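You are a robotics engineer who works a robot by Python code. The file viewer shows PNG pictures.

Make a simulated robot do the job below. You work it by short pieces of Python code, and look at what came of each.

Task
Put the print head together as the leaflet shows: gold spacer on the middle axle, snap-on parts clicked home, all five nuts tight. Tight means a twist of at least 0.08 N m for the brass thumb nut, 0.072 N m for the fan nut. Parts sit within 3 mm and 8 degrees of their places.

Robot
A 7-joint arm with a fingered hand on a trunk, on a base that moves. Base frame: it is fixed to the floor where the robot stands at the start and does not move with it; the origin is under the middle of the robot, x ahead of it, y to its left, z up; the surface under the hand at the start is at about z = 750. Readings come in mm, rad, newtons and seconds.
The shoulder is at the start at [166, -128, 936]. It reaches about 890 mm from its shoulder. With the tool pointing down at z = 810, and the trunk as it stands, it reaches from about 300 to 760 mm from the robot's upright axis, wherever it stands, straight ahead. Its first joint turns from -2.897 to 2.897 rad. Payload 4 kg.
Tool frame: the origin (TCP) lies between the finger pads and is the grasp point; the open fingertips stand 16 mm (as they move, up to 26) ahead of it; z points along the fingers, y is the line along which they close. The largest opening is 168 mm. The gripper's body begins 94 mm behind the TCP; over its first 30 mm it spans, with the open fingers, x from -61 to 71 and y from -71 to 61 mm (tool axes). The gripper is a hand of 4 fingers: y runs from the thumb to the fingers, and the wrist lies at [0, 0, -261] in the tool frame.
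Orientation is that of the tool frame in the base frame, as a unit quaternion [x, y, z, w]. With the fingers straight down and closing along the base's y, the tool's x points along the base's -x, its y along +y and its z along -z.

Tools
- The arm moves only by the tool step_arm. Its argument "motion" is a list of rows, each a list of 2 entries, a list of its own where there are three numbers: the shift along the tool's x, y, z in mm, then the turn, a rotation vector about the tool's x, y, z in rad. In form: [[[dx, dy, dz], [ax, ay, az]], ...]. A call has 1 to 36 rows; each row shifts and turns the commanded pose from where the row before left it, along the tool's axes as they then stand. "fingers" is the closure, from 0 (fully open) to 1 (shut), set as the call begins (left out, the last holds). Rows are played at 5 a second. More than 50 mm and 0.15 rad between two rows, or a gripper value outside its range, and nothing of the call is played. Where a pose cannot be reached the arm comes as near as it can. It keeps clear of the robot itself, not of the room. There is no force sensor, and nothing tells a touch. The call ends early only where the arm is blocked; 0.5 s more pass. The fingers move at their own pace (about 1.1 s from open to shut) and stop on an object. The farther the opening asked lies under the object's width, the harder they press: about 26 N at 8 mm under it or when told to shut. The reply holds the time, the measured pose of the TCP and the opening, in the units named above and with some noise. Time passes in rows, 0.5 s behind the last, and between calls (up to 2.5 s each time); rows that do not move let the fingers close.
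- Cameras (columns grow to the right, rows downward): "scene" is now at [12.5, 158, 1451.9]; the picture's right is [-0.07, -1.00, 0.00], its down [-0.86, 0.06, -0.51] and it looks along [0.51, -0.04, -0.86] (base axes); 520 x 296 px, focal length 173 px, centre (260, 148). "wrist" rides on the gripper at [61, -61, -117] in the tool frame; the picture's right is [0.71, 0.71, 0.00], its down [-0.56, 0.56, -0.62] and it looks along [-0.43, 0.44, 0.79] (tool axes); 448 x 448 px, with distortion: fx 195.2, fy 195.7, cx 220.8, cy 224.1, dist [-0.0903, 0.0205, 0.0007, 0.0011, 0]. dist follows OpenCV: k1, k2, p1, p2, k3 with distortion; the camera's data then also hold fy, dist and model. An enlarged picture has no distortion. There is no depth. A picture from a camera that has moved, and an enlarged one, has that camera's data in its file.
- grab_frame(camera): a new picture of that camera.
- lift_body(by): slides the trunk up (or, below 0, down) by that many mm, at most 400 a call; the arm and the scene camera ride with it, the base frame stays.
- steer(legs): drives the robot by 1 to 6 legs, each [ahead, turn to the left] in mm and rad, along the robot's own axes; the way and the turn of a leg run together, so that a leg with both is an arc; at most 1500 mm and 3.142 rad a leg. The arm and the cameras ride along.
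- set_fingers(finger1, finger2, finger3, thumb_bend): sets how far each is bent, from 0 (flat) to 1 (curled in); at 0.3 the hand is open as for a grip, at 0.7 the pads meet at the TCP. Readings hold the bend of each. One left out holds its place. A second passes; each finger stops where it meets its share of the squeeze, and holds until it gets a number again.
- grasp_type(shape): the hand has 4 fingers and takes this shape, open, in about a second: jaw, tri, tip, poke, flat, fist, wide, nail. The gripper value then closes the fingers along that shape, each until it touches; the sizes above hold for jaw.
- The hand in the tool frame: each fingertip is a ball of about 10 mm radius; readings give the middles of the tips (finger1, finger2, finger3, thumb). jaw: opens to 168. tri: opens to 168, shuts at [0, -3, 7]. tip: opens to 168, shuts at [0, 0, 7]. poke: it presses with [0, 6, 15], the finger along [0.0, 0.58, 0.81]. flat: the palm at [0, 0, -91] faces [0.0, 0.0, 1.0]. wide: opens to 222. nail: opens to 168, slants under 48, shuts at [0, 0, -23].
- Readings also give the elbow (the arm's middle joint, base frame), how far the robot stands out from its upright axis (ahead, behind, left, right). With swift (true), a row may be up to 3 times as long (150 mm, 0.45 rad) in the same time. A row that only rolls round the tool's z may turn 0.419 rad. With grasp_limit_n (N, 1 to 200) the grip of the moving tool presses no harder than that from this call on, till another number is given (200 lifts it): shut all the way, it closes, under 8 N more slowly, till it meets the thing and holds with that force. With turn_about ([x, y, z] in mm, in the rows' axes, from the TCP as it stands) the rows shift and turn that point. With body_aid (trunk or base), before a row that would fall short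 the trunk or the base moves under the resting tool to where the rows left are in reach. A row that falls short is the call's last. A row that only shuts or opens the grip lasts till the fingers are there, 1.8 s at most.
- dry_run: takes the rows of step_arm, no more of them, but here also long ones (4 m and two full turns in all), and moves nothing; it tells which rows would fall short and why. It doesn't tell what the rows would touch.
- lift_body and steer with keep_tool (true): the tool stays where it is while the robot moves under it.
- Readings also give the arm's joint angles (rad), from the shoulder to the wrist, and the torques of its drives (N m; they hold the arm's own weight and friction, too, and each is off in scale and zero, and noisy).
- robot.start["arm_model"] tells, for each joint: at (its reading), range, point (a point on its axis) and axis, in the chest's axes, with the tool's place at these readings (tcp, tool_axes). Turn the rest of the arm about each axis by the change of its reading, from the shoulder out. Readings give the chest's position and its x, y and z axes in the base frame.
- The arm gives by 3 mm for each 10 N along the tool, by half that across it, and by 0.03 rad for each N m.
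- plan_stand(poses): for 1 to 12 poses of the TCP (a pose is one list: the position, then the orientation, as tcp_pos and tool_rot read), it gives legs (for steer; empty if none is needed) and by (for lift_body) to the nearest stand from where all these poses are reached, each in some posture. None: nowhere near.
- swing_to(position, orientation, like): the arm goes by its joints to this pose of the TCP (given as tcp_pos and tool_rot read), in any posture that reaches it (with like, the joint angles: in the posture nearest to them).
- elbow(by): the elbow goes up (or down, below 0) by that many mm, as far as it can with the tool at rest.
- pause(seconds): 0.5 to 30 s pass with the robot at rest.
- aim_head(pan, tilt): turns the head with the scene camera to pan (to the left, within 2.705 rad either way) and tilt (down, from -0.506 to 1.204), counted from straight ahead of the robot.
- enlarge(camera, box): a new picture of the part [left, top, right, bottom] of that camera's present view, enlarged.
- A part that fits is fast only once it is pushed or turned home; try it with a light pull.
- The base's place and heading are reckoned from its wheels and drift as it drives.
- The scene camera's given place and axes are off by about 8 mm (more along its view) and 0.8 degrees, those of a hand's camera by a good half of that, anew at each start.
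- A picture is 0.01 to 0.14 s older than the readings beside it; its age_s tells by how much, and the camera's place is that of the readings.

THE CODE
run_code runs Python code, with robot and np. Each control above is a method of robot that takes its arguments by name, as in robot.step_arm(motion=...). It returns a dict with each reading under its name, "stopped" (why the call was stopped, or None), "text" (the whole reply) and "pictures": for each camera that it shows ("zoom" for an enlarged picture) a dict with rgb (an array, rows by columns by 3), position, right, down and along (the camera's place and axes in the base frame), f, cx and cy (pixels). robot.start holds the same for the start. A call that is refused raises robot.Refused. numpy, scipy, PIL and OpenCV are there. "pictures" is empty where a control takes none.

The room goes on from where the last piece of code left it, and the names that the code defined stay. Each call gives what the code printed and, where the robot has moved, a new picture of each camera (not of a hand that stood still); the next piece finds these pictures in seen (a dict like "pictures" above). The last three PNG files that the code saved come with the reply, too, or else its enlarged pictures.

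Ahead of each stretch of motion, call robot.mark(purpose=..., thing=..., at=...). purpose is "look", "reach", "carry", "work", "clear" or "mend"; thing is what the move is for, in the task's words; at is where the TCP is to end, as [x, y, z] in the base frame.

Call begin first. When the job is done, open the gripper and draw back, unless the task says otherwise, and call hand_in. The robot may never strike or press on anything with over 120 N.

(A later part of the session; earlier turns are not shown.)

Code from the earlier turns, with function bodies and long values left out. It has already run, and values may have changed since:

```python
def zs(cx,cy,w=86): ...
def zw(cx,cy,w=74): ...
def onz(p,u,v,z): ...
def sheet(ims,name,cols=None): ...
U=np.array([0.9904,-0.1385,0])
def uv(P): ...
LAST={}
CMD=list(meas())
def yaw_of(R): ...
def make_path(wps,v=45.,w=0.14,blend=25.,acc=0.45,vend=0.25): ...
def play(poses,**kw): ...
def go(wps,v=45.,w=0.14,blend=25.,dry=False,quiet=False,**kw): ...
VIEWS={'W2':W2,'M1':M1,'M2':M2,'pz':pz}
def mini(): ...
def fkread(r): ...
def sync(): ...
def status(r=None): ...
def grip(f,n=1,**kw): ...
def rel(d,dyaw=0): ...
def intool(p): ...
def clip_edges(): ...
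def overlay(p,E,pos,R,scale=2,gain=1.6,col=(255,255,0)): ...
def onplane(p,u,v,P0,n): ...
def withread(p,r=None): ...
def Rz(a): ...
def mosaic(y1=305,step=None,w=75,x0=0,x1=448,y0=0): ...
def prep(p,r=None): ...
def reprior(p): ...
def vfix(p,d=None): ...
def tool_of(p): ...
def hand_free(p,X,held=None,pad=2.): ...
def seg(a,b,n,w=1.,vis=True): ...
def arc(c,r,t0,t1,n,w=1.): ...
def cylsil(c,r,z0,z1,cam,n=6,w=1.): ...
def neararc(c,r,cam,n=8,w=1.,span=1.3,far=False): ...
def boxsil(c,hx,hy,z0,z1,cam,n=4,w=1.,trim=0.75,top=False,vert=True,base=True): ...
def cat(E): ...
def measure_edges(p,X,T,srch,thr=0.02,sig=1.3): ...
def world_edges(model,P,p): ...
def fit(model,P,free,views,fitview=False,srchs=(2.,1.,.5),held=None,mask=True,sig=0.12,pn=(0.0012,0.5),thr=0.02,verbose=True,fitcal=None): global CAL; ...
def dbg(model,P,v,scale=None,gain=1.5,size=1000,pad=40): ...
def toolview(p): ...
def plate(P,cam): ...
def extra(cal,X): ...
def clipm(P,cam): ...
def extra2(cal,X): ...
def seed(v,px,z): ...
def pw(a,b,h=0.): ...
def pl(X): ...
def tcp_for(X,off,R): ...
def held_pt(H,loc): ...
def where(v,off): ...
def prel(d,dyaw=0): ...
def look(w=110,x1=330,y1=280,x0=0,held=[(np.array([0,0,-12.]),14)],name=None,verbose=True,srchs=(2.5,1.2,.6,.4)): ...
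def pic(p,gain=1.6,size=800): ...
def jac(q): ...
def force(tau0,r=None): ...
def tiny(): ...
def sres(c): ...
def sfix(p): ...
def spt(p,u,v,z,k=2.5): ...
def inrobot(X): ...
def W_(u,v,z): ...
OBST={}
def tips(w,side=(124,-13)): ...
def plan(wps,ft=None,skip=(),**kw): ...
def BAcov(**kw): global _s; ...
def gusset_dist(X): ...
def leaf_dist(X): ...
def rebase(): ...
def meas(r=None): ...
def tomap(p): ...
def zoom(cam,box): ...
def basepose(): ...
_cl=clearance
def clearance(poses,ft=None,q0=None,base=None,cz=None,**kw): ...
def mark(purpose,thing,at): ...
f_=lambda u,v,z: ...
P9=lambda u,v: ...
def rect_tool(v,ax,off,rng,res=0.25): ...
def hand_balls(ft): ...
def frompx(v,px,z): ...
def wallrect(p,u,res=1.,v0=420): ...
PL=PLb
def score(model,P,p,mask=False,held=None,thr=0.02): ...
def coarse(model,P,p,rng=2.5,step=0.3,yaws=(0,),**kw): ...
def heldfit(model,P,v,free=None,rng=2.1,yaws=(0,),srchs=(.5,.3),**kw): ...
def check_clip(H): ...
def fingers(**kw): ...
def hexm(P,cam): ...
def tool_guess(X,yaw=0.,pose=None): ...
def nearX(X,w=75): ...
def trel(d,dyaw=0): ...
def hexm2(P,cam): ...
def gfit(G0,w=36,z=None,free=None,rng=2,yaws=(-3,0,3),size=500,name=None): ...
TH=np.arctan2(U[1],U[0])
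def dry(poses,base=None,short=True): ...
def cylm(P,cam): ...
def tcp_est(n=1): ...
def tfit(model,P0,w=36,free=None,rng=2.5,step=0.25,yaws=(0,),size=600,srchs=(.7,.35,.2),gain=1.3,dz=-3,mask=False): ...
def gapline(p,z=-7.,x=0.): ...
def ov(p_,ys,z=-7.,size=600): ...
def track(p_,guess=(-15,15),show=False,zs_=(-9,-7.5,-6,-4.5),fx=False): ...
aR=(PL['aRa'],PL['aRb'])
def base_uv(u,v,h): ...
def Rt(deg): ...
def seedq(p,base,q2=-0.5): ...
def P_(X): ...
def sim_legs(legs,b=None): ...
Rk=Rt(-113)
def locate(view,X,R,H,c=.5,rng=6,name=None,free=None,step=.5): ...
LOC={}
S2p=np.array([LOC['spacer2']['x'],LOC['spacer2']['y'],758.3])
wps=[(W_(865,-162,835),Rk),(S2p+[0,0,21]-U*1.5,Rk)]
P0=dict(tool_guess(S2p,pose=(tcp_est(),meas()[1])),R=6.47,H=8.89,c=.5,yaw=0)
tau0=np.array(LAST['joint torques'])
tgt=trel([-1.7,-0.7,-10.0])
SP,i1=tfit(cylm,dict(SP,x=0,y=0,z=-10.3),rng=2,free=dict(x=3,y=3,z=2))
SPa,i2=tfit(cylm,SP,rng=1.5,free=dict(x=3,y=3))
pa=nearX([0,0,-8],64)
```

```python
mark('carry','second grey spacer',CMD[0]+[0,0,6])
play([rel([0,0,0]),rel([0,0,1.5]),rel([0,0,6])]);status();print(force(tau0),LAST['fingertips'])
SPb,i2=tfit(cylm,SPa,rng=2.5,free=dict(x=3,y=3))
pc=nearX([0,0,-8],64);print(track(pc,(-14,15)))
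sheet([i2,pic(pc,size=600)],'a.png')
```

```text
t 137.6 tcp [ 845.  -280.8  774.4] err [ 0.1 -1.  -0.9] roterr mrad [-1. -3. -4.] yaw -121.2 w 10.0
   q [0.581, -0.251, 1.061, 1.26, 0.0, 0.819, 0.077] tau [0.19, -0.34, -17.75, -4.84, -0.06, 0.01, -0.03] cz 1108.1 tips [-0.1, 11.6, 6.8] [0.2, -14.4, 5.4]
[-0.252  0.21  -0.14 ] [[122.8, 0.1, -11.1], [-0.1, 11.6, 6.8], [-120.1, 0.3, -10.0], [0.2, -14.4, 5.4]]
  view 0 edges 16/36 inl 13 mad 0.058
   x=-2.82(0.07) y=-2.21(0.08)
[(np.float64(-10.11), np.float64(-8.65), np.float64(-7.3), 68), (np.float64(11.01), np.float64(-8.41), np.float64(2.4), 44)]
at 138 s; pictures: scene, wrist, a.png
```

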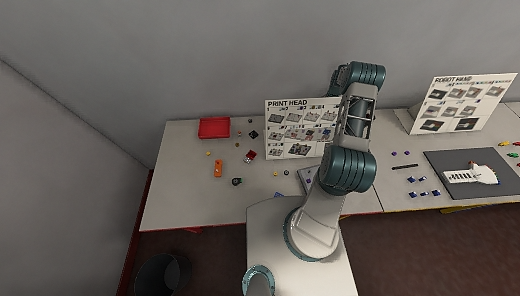

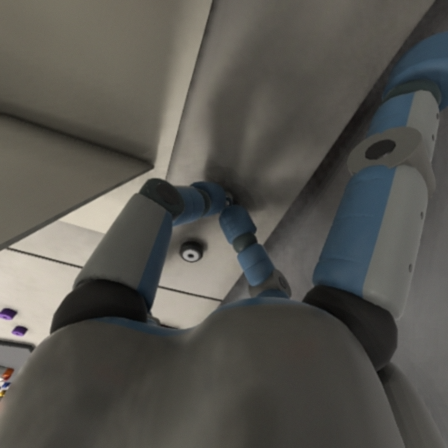

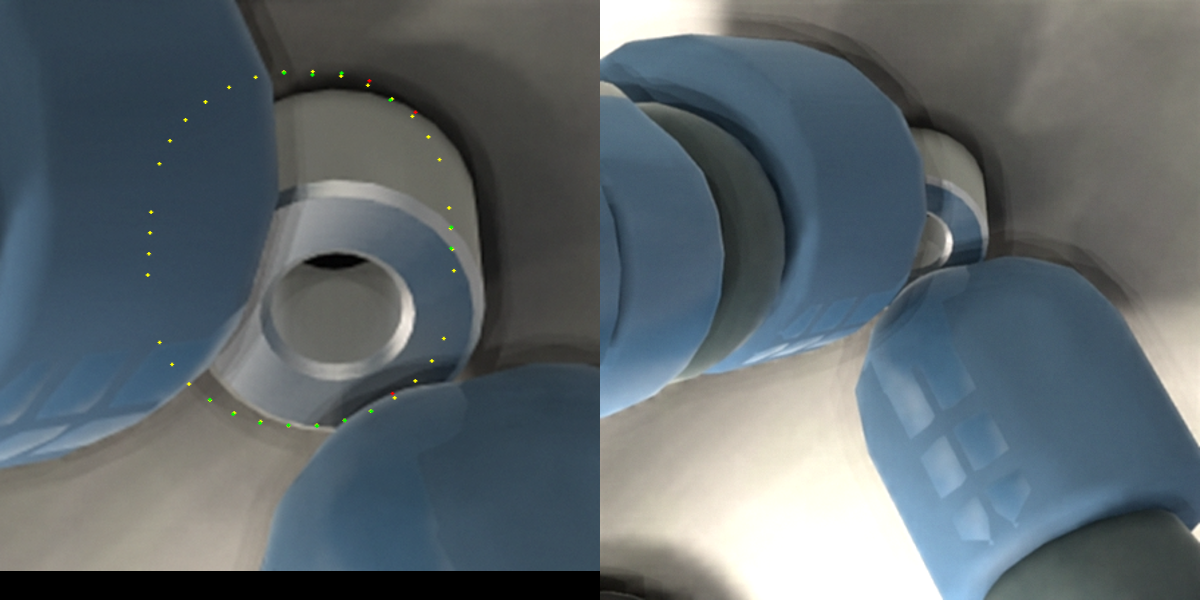

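```python
mark('mend','second grey spacer',CMD[0])
grip(0.89,1,grasp_limit_n=5)
SP,i1=tfit(cylm,dict(SP,x=0,y=0,z=-16.5),w=40,rng=4,free=dict(x=3,y=3,z=2));i1.save('a.png')
```

```text
t 139.1 tcp [ 845.1 -280.8  774.4] err [ 0.2 -1.  -0.9] roterr mrad [-2. -4. -4.] yaw -121.2 w 19.9
   q [0.581, -0.251, 1.061, 1.26, 0.0, 0.819, 0.077] tau [0.14, -0.5, -18.04, -4.89, -0.08, -0.06, -0.01] cz 1108.1 tips [0.2, 18.9, 6.2] [-0.2, -18.3, 6.4]
  view 0 edges 32/36 inl 32 mad 0.022
   x=-1.40(0.17) y=-0.42(0.19) z=-15.36(0.43)
at 139 s; pictures: scene, wrist, a.png
```

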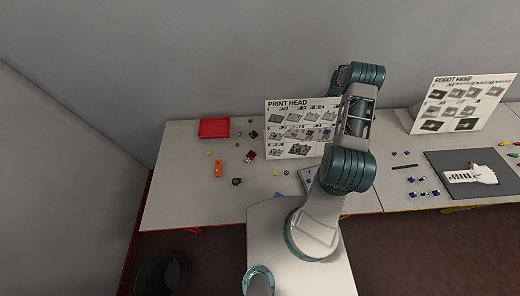

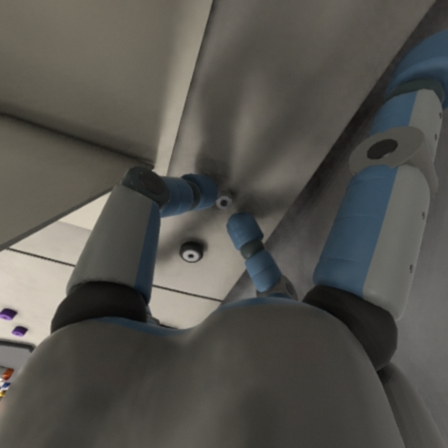

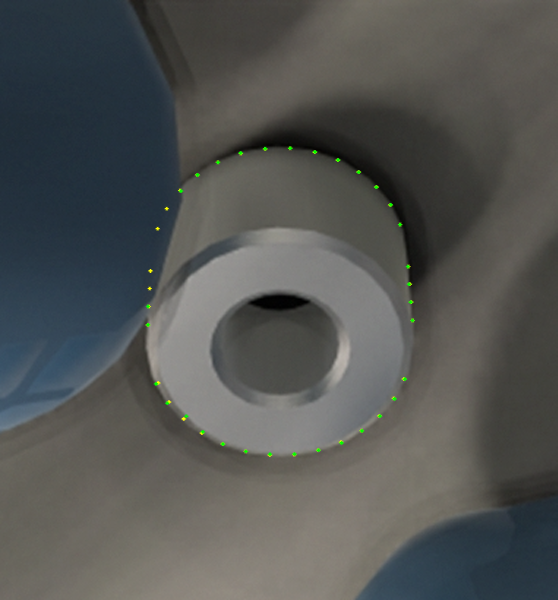

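```python
tgt=trel([-1.2,-0.5,-6.4]);mark('reach','second grey spacer',tgt[0])
go([tgt],v=10);print(force(tau0))
SP,i1=tfit(cylm,dict(SP,x=0,y=0,z=-10.3),rng=2,free=dict(x=3,y=3,z=2))
mark('work','second grey spacer',CMD[0])
grip(1.0,6,grasp_limit_n=1);print(force(tau0),LAST['fingertips'])
SPa,i2=tfit(cylm,SP,rng=1.5,free=dict(x=3,y=3))
pa=nearX([0,0,-8],64);print(track(pa,(-14,15)))
sheet([i1,i2],'a.png')
```

```text
t 139.8 tcp [ 843.9 -279.5  767.8] err [-1.2 -0.9 -1.1] roterr mrad [-2. -4. -4.] yaw -121.2 w 20.0
   q [0.578, -0.25, 1.077, 1.255, 0.0, 0.808, 0.079] tau [-0.3, -0.51, -18.17, -4.35, -0.03, -0.12, 0.0] cz 1108.1 tips [0.2, 18.9, 6.2] [-0.2, -18.3, 6.4]
[ 0.073  0.222 -0.402]
  view 0 edges 35/36 inl 34 mad 0.022
   x=-0.06(0.17) y=0.03(0.18) z=-9.57(0.39)
t 141.8 tcp [ 844.  -279.5  767.9] err [-1.1 -0.9 -1. ] roterr mrad [-2. -4. -4.] yaw -121.2 w 10.8
   q [0.578, -0.25, 1.075, 1.257, 0.0, 0.806, 0.079] tau [0.15, -0.48, -17.07, -4.19, -0.08, 0.07, -0.03] cz 1108.1 tips [0.1, 14.4, 7.5] [-0.5, -14.2, 6.4]
[-0.468  0.439 -1.637] [[122.5, -0.1, -11.1], [0.1, 14.4, 7.5], [-119.5, -0.7, -9.9], [-0.5, -14.2, 6.4]]
  view 0 edges 24/36 inl 24 mad 0.034
   x=0.06(0.04) y=-0.30(0.05)
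[(np.float64(-14.96), np.float64(-6.77), np.float64(1.6), 62), (np.float64(15.46), np.float64(-8.04), np.float64(2.8), 46)]
at 142 s; pictures: scene, wrist, a.png
```

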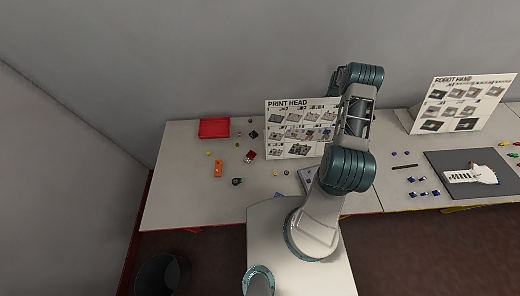

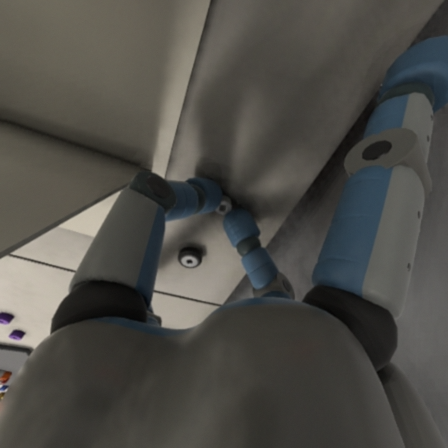

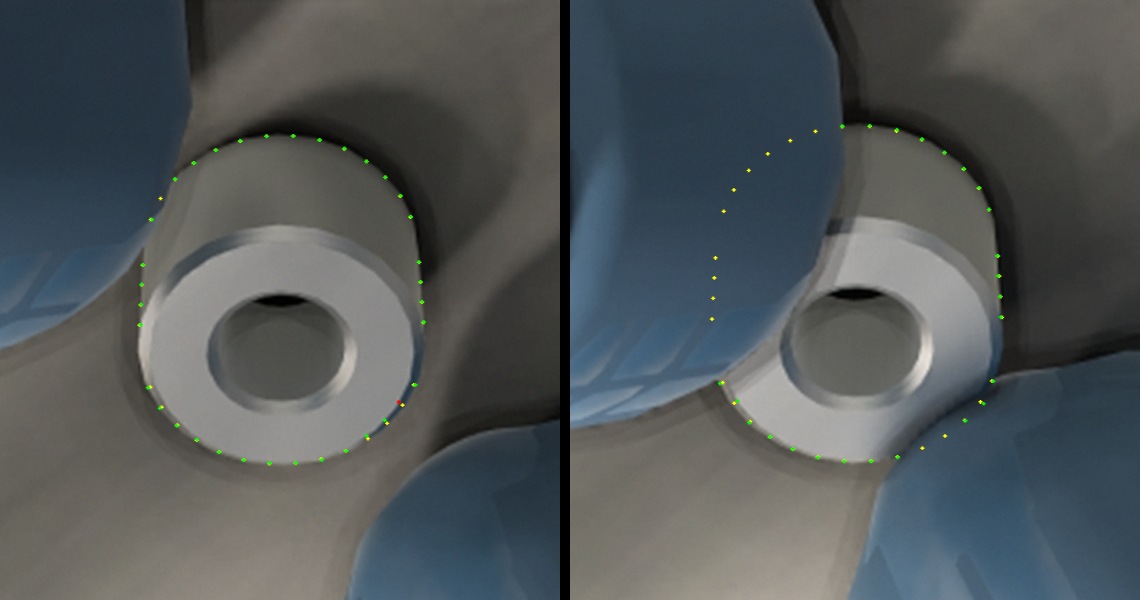

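```python
play([rel([0,0,0])]*3,grasp_limit_n=1.6);print(force(tau0),LAST['fingertips'])
SPa,i2=tfit(cylm,SPa,rng=1.5,free=dict(x=3,y=3))
pa=nearX([0,0,-8],64);print(track(pa,(-14,15)))
sheet([i2,pic(pa,size=600)],'a.png')
```

```text
[-0.055  0.184 -1.793] [[120.4, -1.1, -10.2], [1.3, 14.6, 6.1], [-117.6, 0.3, -8.0], [-0.1, -14.0, 7.0]]
  view 0 edges 22/36 inl 22 mad 0.034
   x=0.07(0.04) y=-0.31(0.06)
[(np.float64(-14.6), np.float64(-7.09), np.float64(0.6), 75), (np.float64(15.23), np.float64(-7.91), np.float64(2.4), 46)]
at 143 s; pictures: scene, wrist, a.png
```

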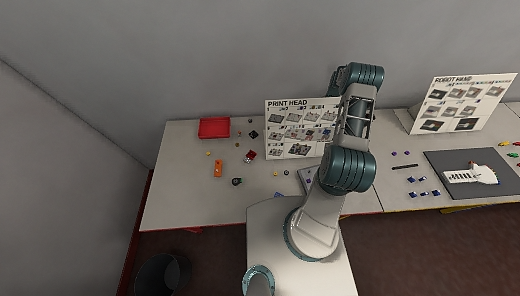

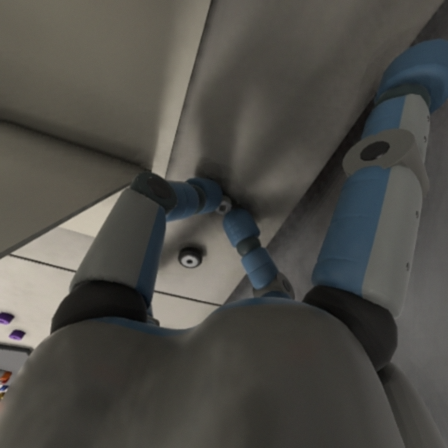

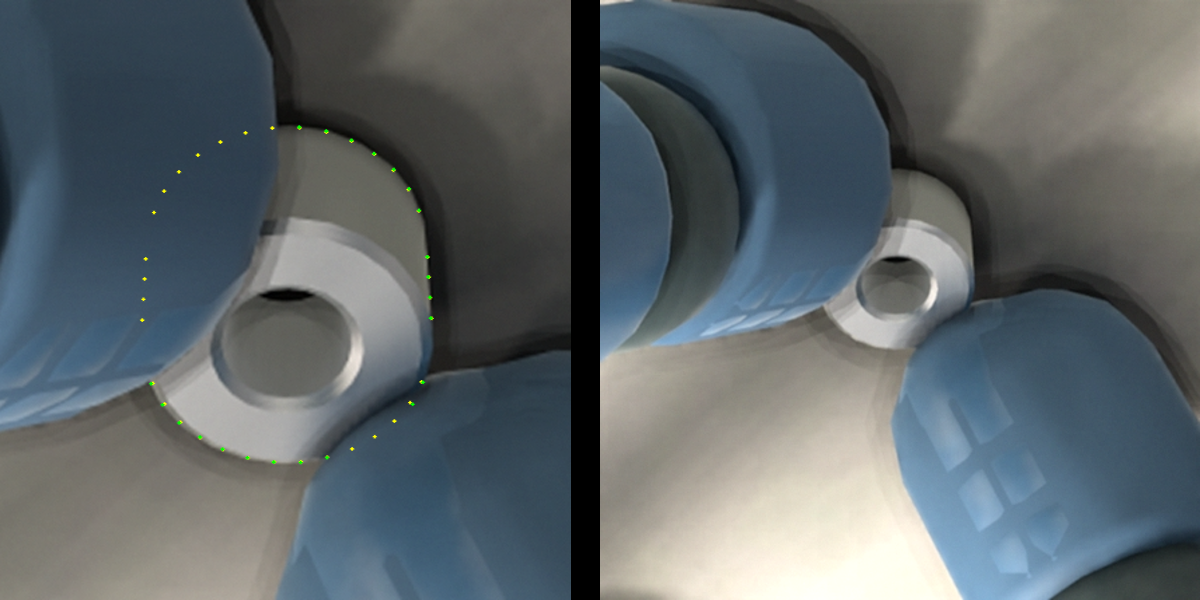

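```python
mark('carry','second grey spacer',CMD[0]+[0,0,6])
play([rel([0,0,1.2]),rel([0,0,1.2])]);print(force(tau0),LAST['fingertips'])
SPb,i1=tfit(cylm,SPa,rng=1.5,free=dict(x=3,y=3));tr=track(nearX([0,0,-8],64),(-14,15));print(tr)
i2=i1
if tr[1][0]-tr[0][0]>28.6:
    play([rel([0,0,2]),rel([0,0,5])]);status();print(force(tau0),LAST['fingertips'])
    SPb,i2=tfit(cylm,SPb,rng=2.5,free=dict(x=3,y=3));print(track(nearX([0,0,-8],64),(-14,15)))
sheet([i1,i2],'a.png')
```

```text
[-0.582  0.471  0.195] [[120.4, -1.1, -10.2], [1.3, 14.6, 6.1], [-117.9, -0.2, -7.3], [-0.2, -13.9, 6.2]]
  view 0 edges 22/36 inl 22 mad 0.025
   x=0.02(0.04) y=-0.44(0.06)
[(np.float64(-14.63), np.float64(-7.15), np.float64(0.3), 76), (np.float64(15.2), np.float64(-7.89), np.float64(1.9), 45)]
t 143.8 tcp [ 845.5 -280.9  772.6] err [ 0.4 -2.3 -2.5] roterr mrad [-2. -4. -4.] yaw -121.2 w 10.2
   q [0.578, -0.25, 1.061, 1.262, 0.0, 0.815, 0.079] tau [0.11, -0.72, -17.83, -4.6, -0.05, 0.07, -0.06] cz 1108.1 tips [1.3, 14.6, 6.1] [-0.2, -13.9, 6.2]
[-0.456  0.447 -0.019] [[120.4, -1.1, -10.2], [1.3, 14.6, 6.1], [-117.9, -0.2, -7.3], [-0.2, -13.9, 6.2]]
  view 0 edges 21/36 inl 21 mad 0.034
   x=0.04(0.04) y=-0.37(0.06)
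[(np.float64(-14.29), np.float64(-6.86), np.float64(1.2), 71), (np.float64(15.23), np.float64(-7.82), np.float64(0.5), 42)]
at 144 s; pictures: scene, wrist, a.png
```

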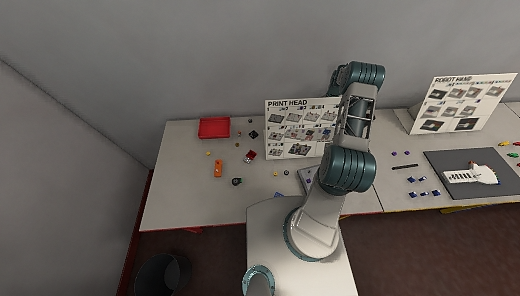

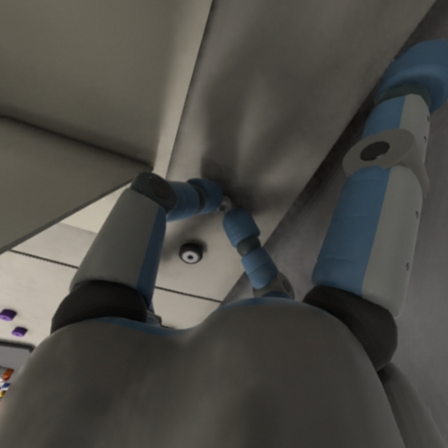

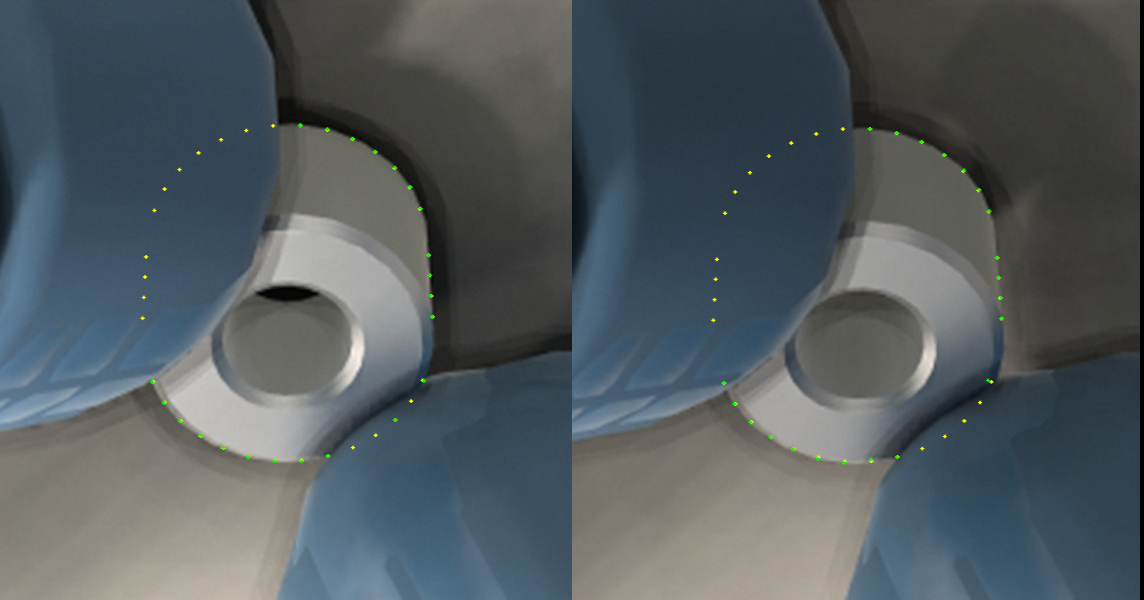

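```python
OBST.pop('spacer2',None)
offS=np.array([SPb['x']-0.1,SPb['y']-0.1,-18.3]);EST=np.array([-1.5,1.0,-1.5])
pg=tcp_for(pw(*aR,39),offS,Rk)-EST
wps=[(W_(866,-162,835),Rk),(W_(862,-162,1066),Rk),(W_(700,-140,1066),Rk),(pg+[0,0,40],Rk),(pg,Rk)]
w_,q_=plan(wps,ft=tips(9,(119,-9)),blend=30);print(dry(make_path(wps,v=40,blend=30)))
assert w_['hand-leaf'][0]>8 and w_['arm-leaf'][0]>10
mark('carry','second grey spacer',pg)
go(wps,v=40,blend=30)
SPd,i2=tfit(cylm,SPb,rng=1.5,free=dict(x=3,y=3))
v=look(name='V12',x1=400,srchs=(4,2.5,1.2,.6,.4));d_=where(v,offS)-[*aR,0];print('spacer bottom rel axle',d_)
sheet([i2,dbg(plate,PL,v,size=900)],'a.png')
```

```text
clear {'ik': (-0.0, 61), 'arm-leaf': (29.4, 0), 'hand-leaf': (17.3, 10), 'wall': (10.3, 0), 'table': (10.9, 0)} q [ 1.2  -1.04  0.25  2.56 -0.    0.33  0.24]
every row is in reach
t 148.4 tcp [ 544.8 -185.7  831. ] err [-0.1 -3.7 -1.7] roterr mrad [-3.  1. -4.] yaw -121.2 w 0.1
   q [1.269, -1.126, 0.278, 2.519, 0.002, 0.347, 0.262] tau [0.73, -0.33, -8.24, -2.11, -0.15, -0.05, -0.06] cz 1107.9 tips [-0.1, 8.3, 6.2] [0.2, -7.9, 7.5]
  view 0 edges 11/36 inl 11 mad 0.029
   x=0.92(0.09) y=-1.89(0.08)
  view 0 edges 80/216 inl 66 mad 0.083 d [-1.8 -1.7 -6.2] [ 0.3   0.57 -0.4 ] sd [0.31 0.21 0.21]
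  tool in plate [ 41.81 -50.36  58.47] tilt mrad [-6.  -4.4] yaw -124.16 true-read [ 0.4 -0.3  1.4]
spacer bottom rel axle [ 1.36  -5.185 40.169]
at 148 s; pictures: scene, wrist, a.png
```

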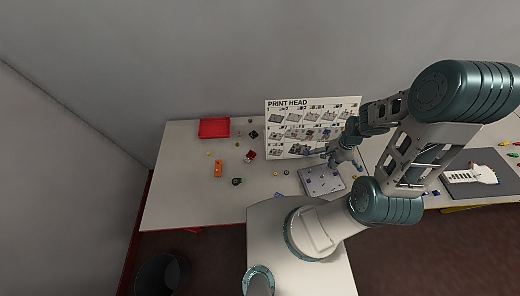

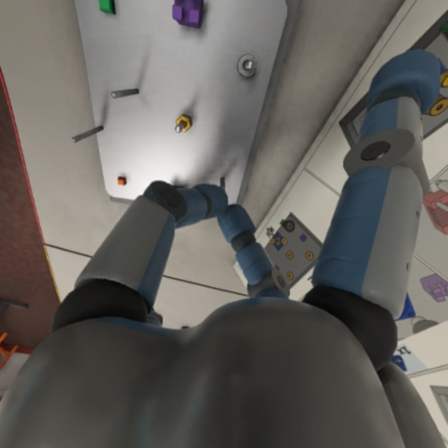

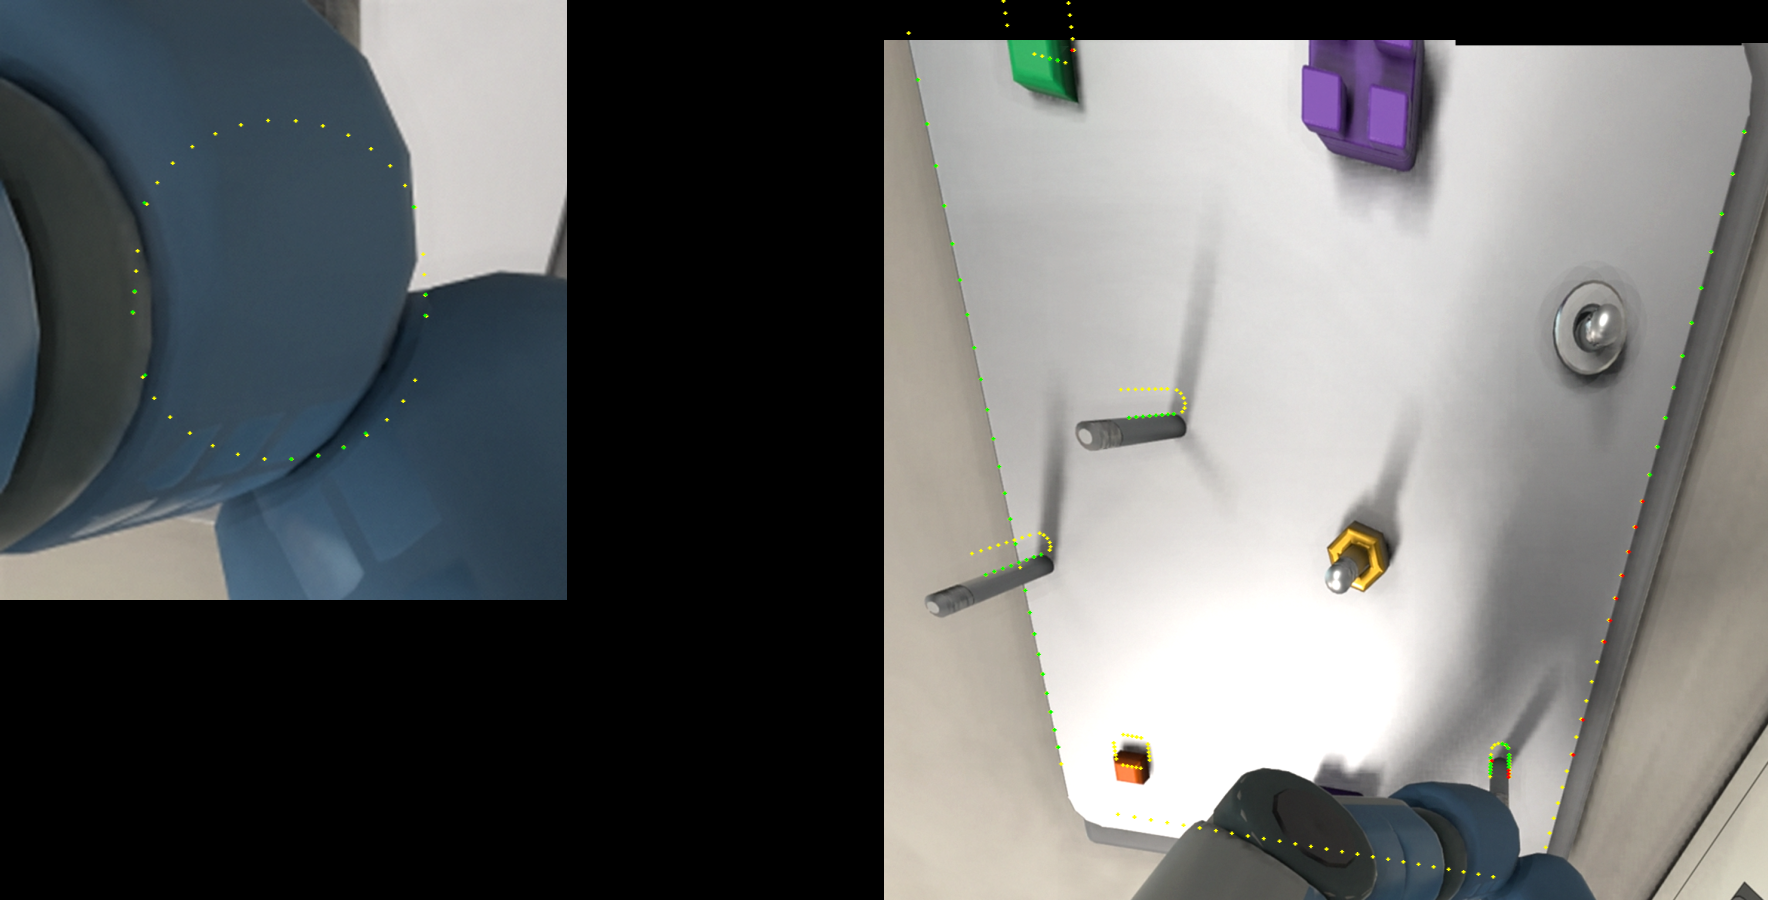

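```python
ims=[pic(zs(x,y,80),size=780,gain=1.3) for x,y in((290,170),(365,180),(365,135),(400,205))]
sheet(ims,'a.png',2)
M12=mosaic(w=110,x1=448,y1=305);pic(M12,size=1400,gain=1.3).save('b.png')
```

```text
at 148 s; pictures: a.png, b.png
```

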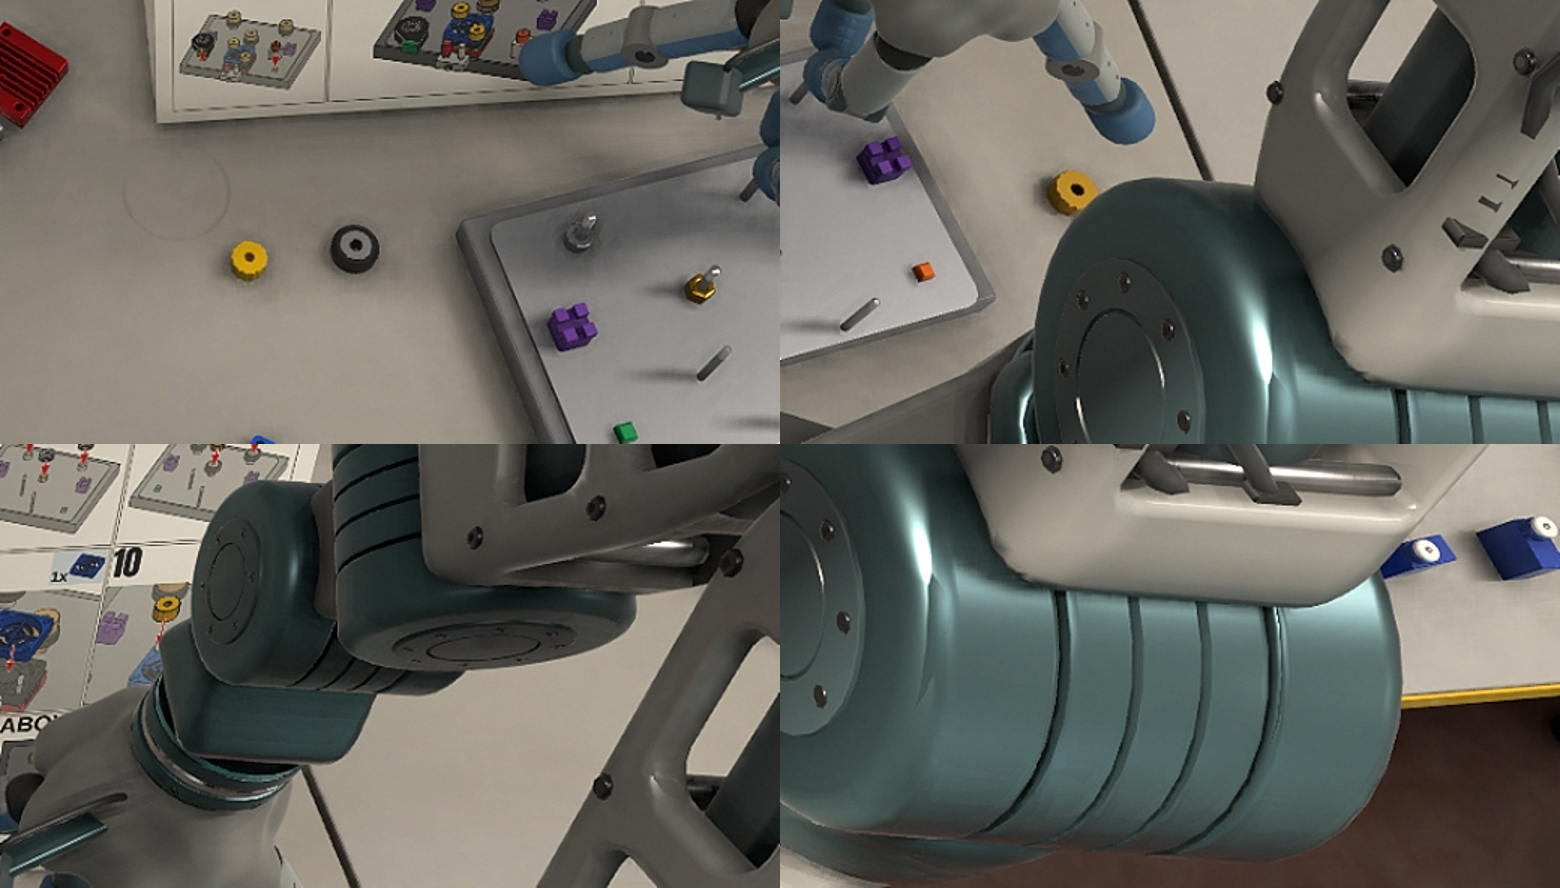

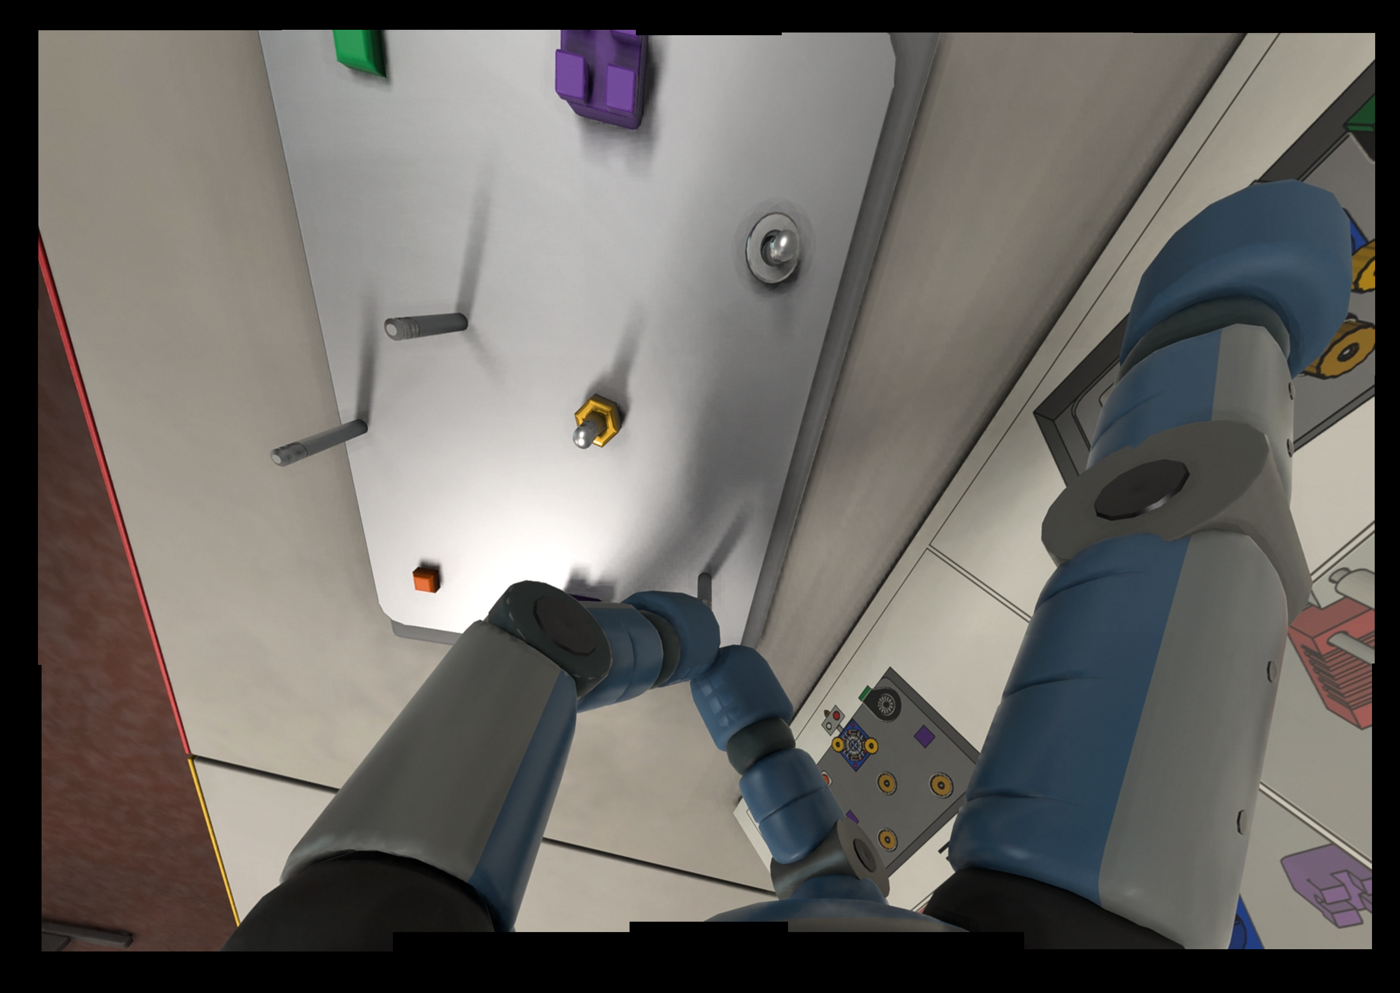

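```python
def look(w=110,x1=400,y1=280,x0=0,held=[(np.array([0,0,-12.]),14)],name=None,verbose=True,rng=6,v=None):
    """mosaic + plate fit, with a coarse search first"""
    v=v or mosaic(w=w,x0=x0,x1=x1,y1=y1);v['held']=held;v['d']=np.zeros(6);p=vfix(v)
    sc=lambda dx,dy: score(plate,dict(PL,x=PL['x']-dx,y=PL['y']-dy),p,mask=True,held=held)
    e=np.array([0.,0.]) if 'TR' not in globals() else TR[:2]
    best=max((sc(e[0]+dx,e[1]+dy),e[0]+dx,e[1]+dy) for dx in np.arange(-rng,rng+.1,1.) for dy in np.arange(-rng,rng+.1,1.))
    p0=vfix(v)['position'];J=np.array([vfix(v,np.r_[0,0,0,e_])['position']-p0 for e_ in np.eye(3)]).T
    v['d'][3:]=np.linalg.solve(J,[best[1],best[2],0])
    fit(plate,PL,{},[v],fitview=True,srchs=(1.8,1.2,.6,.4),pn=(0.003,3),verbose=verbose)
    if name: VIEWS[name]=v
    t,R=tool_of(v)
    if verbose: print('  tool in plate',pl(t).round(2),'tilt mrad',((Rz(PL['yaw']).T@R[:,2])[:2]*1000).round(1),'yaw %.2f'%np.degrees(yaw_of(R)-PL['yaw']),'true-read',(t-v['read'][0]).round(1),'true-CMD',(t-CMD[0]).round(1))
    return v
v=look(v=VIEWS['V12'],name='V12',rng=7)
Gw=dict(x=PL['x'],y=PL['y'],z=PL['z']+8.4,yaw=PL['yaw'],R=6.42,H=8.4,c=.4)
Gc=coarse(hexm,Gw,vfix(v),rng=.6,step=.3,yaws=np.radians(np.arange(-30,30,3)))
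Gf=fit(hexm,Gc,dict(x=1,y=1,z=.5,yaw=.2),[v],srchs=(.6,.3),mask=False);print(pl(np.array([Gf['x'],Gf['y'],Gf['z']])),np.degrees(Gf['yaw']-PL['yaw']))
sheet([dbg(plate,PL,v,size=800),dbg(hexm,Gf,v,size=500)],'a.png')
```

```text
view 0 edges 120/216 inl 120 mad 0.037 d [ 2.3 -5.4 -1.6] [ 0.98 -2.   -1.86] sd [0.25 0.19 0.14]
  tool in plate [ 41.34 -46.99  57.7 ] tilt mrad [-6.9 -0.4] yaw -124.50 true-read [-0.3  3.   0.6] true-CMD [-0.4 -0.7 -1.1]
  view 0 edges 42/46 inl 33 mad 0.070
   x=500.76(0.07) y=-138.47(0.11) z=782.65(0.42) yaw=-5.27(1.12)
[ 0.109 -0.432  8.743] -8.475406724078313
at 148 s; pictures: a.png
```

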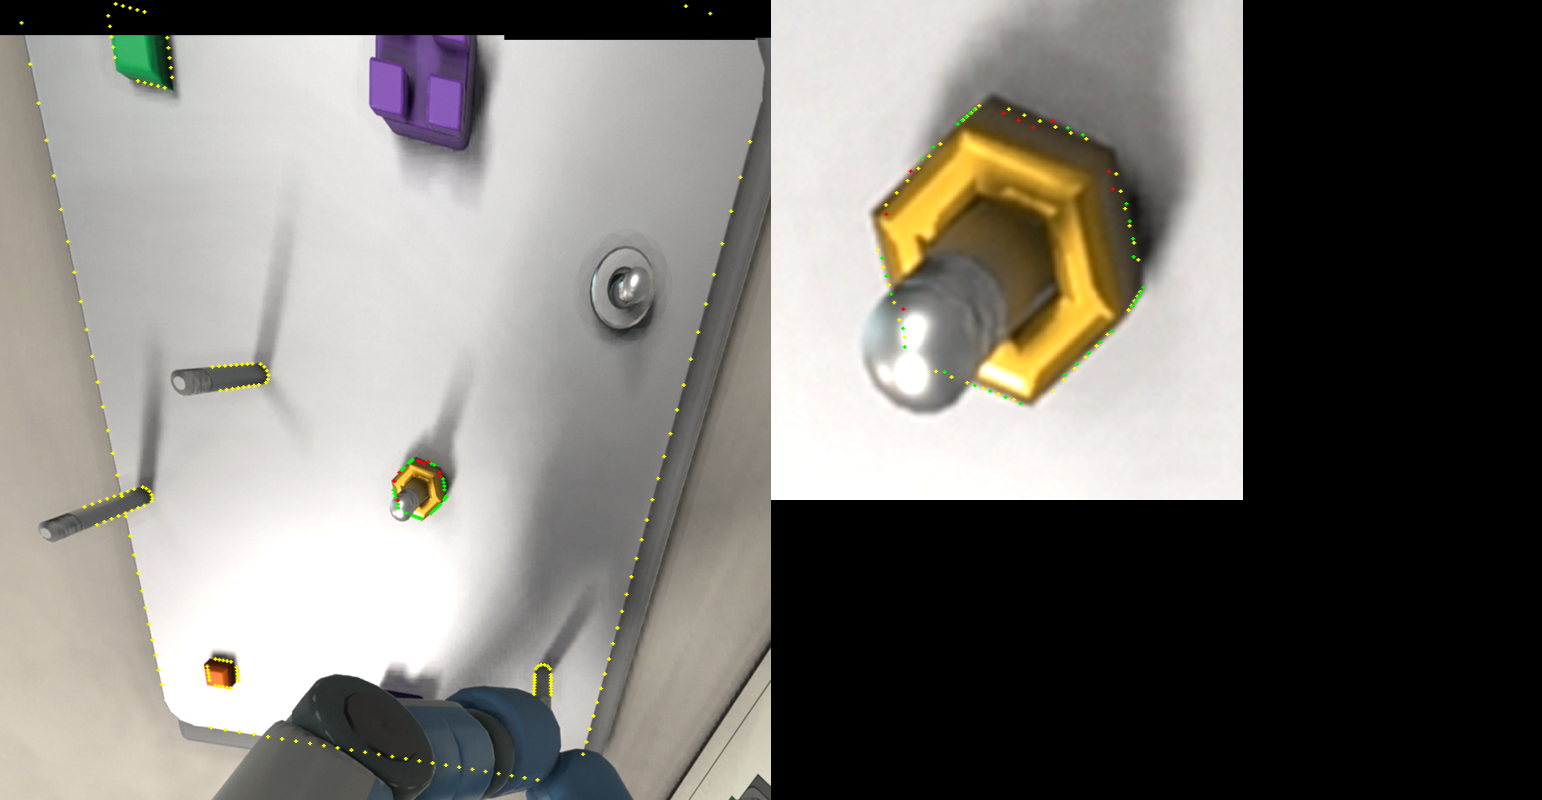

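```python
TR=np.array([-1.,2.5,0])
wps=[rel([10,0,60]),(W_(690,-140,1062),Rk),(W_(860,-150,1064),Rk),(W_(864,-150,1005),Rk)]
w_,q_=plan(wps,ft=tips(22),blend=30)
mark('mend','dropped grey spacer',wps[-1][0])
go(wps,blend=30,fingers=0.87,grasp_limit_n=5)
M13=mosaic(w=110,x1=448,y1=305);VIEWS['M13']=M13;pic(M13,size=1500,gain=1.5).save('a.png')
```

```text
clear {'ik': (-0.0, 41), 'arm-leaf': (187.4, 0), 'hand-leaf': (25.1, 41), 'wall': (19.0, 41), 'table': (68.5, 0)} q [ 0.81 -0.57  0.69  1.08 -0.    1.37  0.16]
t 151.5 tcp [ 833.5 -270.1 1004.6] err [-1.4 -1.9 -0.4] roterr mrad [-1.  2. -4.] yaw -121.2 w 21.5
   q [0.86, -0.632, 0.712, 1.044, 0.01, 1.388, 0.166] tau [0.77, -0.99, -17.07, -5.73, -0.1, -0.14, 0.02] cz 1107.6 tips [0.5, 19.9, 7.3] [0.2, -20.2, 6.5]
at 152 s; pictures: scene, wrist, a.png
```

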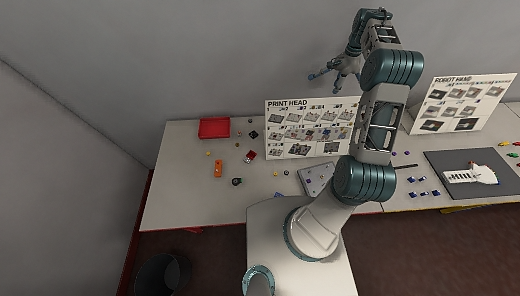

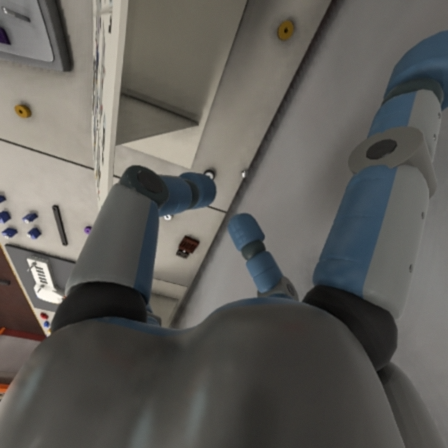

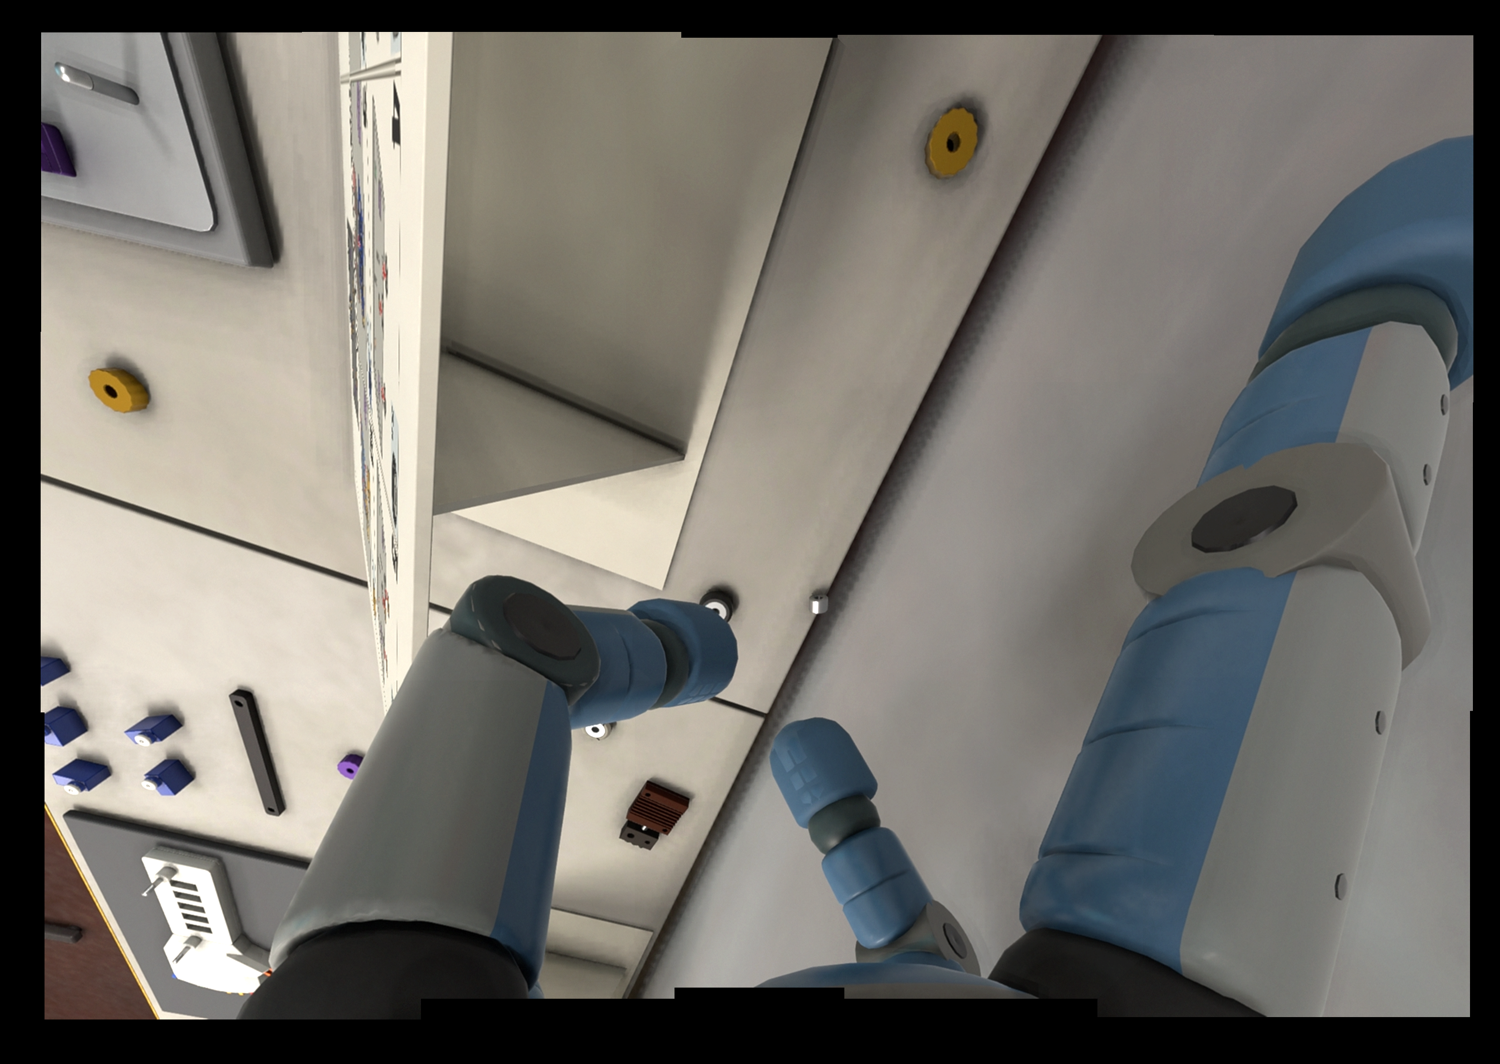

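```python
vp=vfix(M13);X=onz(vp,819*3100/1500,603*3100/1500,756.5);print(uv(X))
z1=prep(zw(244.5,174,16));z2=prep(zw(244.5,174,50))
sheet([pic(z1,size=750,gain=1.3),pic(z2,size=750,gain=1.5)],'a.png')
```

```text
[ 931.065 -204.51   756.5  ]
at 152 s; pictures: a.png
```

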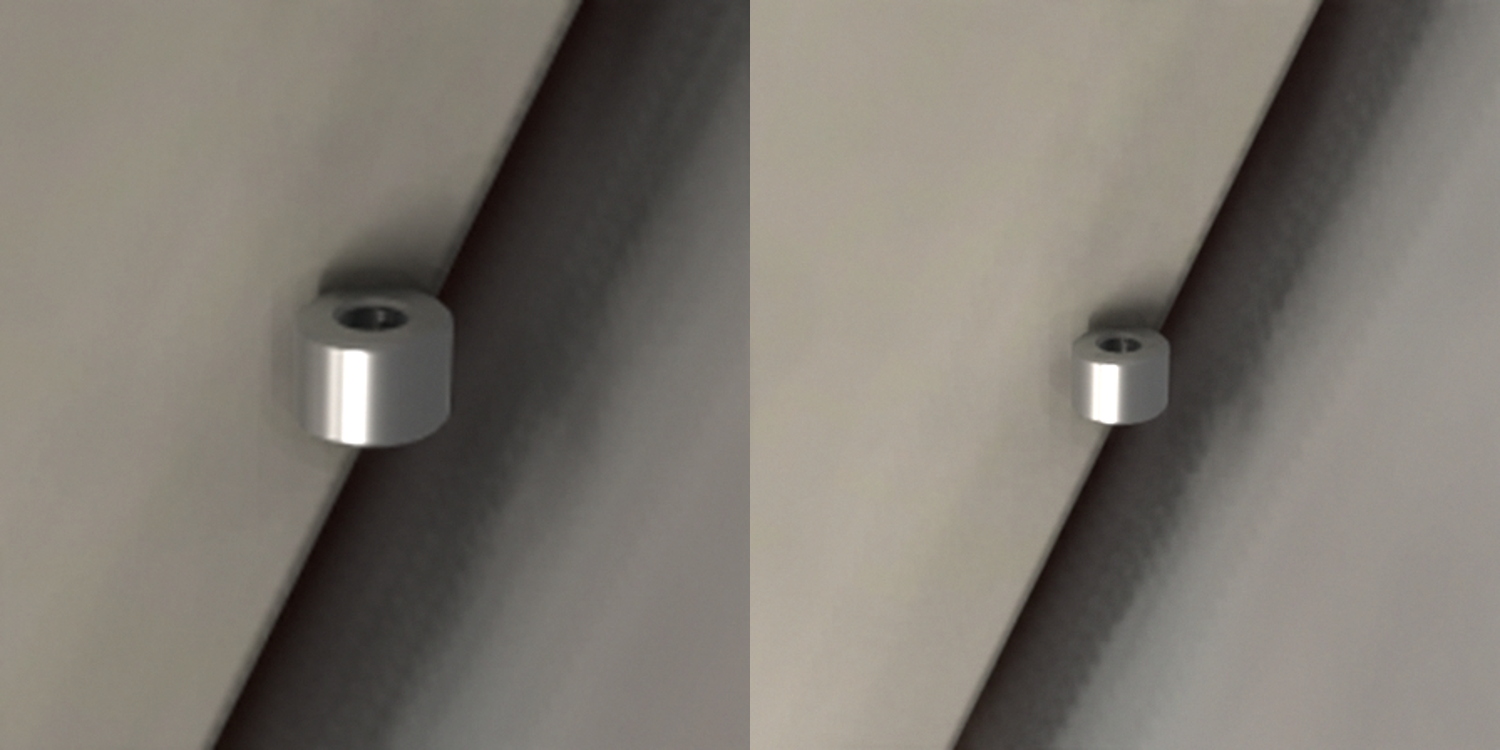

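```python
def lying(P,cam):
    """spacer on its side: origin at its middle, axis along local x"""
    R=P['R'];L=P['H']/2;E=[];s=np.sign(cam[0]);a0=np.arctan2(cam[2],cam[1]);d=np.hypot(cam[1],cam[2]);h=np.arccos(R/d)
    def ring(x,r,t0,t1,n,w=1.):
        t=t0+(t1-t0)*(np.arange(n)+.5)/n
        return np.stack([x+0*t,r*np.cos(t),r*np.sin(t)],1),np.stack([0*t,-np.sin(t),np.cos(t)],1),np.full(n,w)
    for k in(-1,1): E.append(seg((-L+1,R*np.cos(a0+k*h),R*np.sin(a0+k*h)),(L-1,R*np.cos(a0+k*h),R*np.sin(a0+k*h)),6))
    E.append(ring(-s*(L-.4),R-.1,a0-1.3,a0+1.3,12));E.append(ring(s*(L-.2),R-.3,a0+np.pi-1.3,a0+np.pi+1.3,12,.6))
    return E
LY=dict(x=X[0],y=X[1],z=756.3,yaw=TH+np.radians(112),R=6.45,H=8.8)
LY=coarse(lying,LY,vfix(z1),rng=3,step=.4,yaws=np.radians([-6,0,6]));LY=fit(lying,LY,dict(x=3,y=3,yaw=.2),[z1],srchs=(.8,.4),mask=False)
print(uv(np.array([LY['x'],LY['y'],0])),np.degrees(LY['yaw']-TH))
def edge_u(view,v0,v1,u0=932):
    m=lambda P,cam:[seg((0,v0,0),(0,v1,0),20)]
    o=W_(u0,0,750);P=fit(m,dict(x=o[0],y=o[1],z=750,yaw=TH),dict(x=10),[view],srchs=(3,1,.5),mask=False,verbose=False);return uv(np.array([P['x'],P['y'],0]))[0]
print('edge',edge_u(z1,-190,-175),edge_u(z1,-232,-217))
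dbg(lying,LY,z1,size=500).save('a.png')
Rp=Rt(-135);ftP=[[42,0,7],[0,94,7],[-42,0,7],[0,-25,7]]
for vb in(-228,-195):
    p=W_(934.5-66.5,vb+66.5,768);print(vb,_cl([(p,Rp)],ftP,seedq(p,basepose()[0],-.28),basepose()[0],1107,quiet=True)[0])
```

```text
view 0 edges 27/36 inl 22 mad 0.054
   x=893.62(0.05) y=-332.43(0.05) yaw=105.95(0.98)
[ 931.079 -205.469    0.   ] 113.90722730997493
edge 934.7188768667886 935.1162787059436
-228 {'ik': (-0.0, 0), 'arm-leaf': (18.0, 0), 'hand-leaf': (25.6, 0), 'wall': (-3.0, 0), 'table': (-1.5, 0)}
-195 {'ik': (-0.0, 0), 'arm-leaf': (19.2, 0), 'hand-leaf': (13.9, 0), 'wall': (-3.0, 0), 'table': (-1.5, 0)}
at 152 s; pictures: a.png
```

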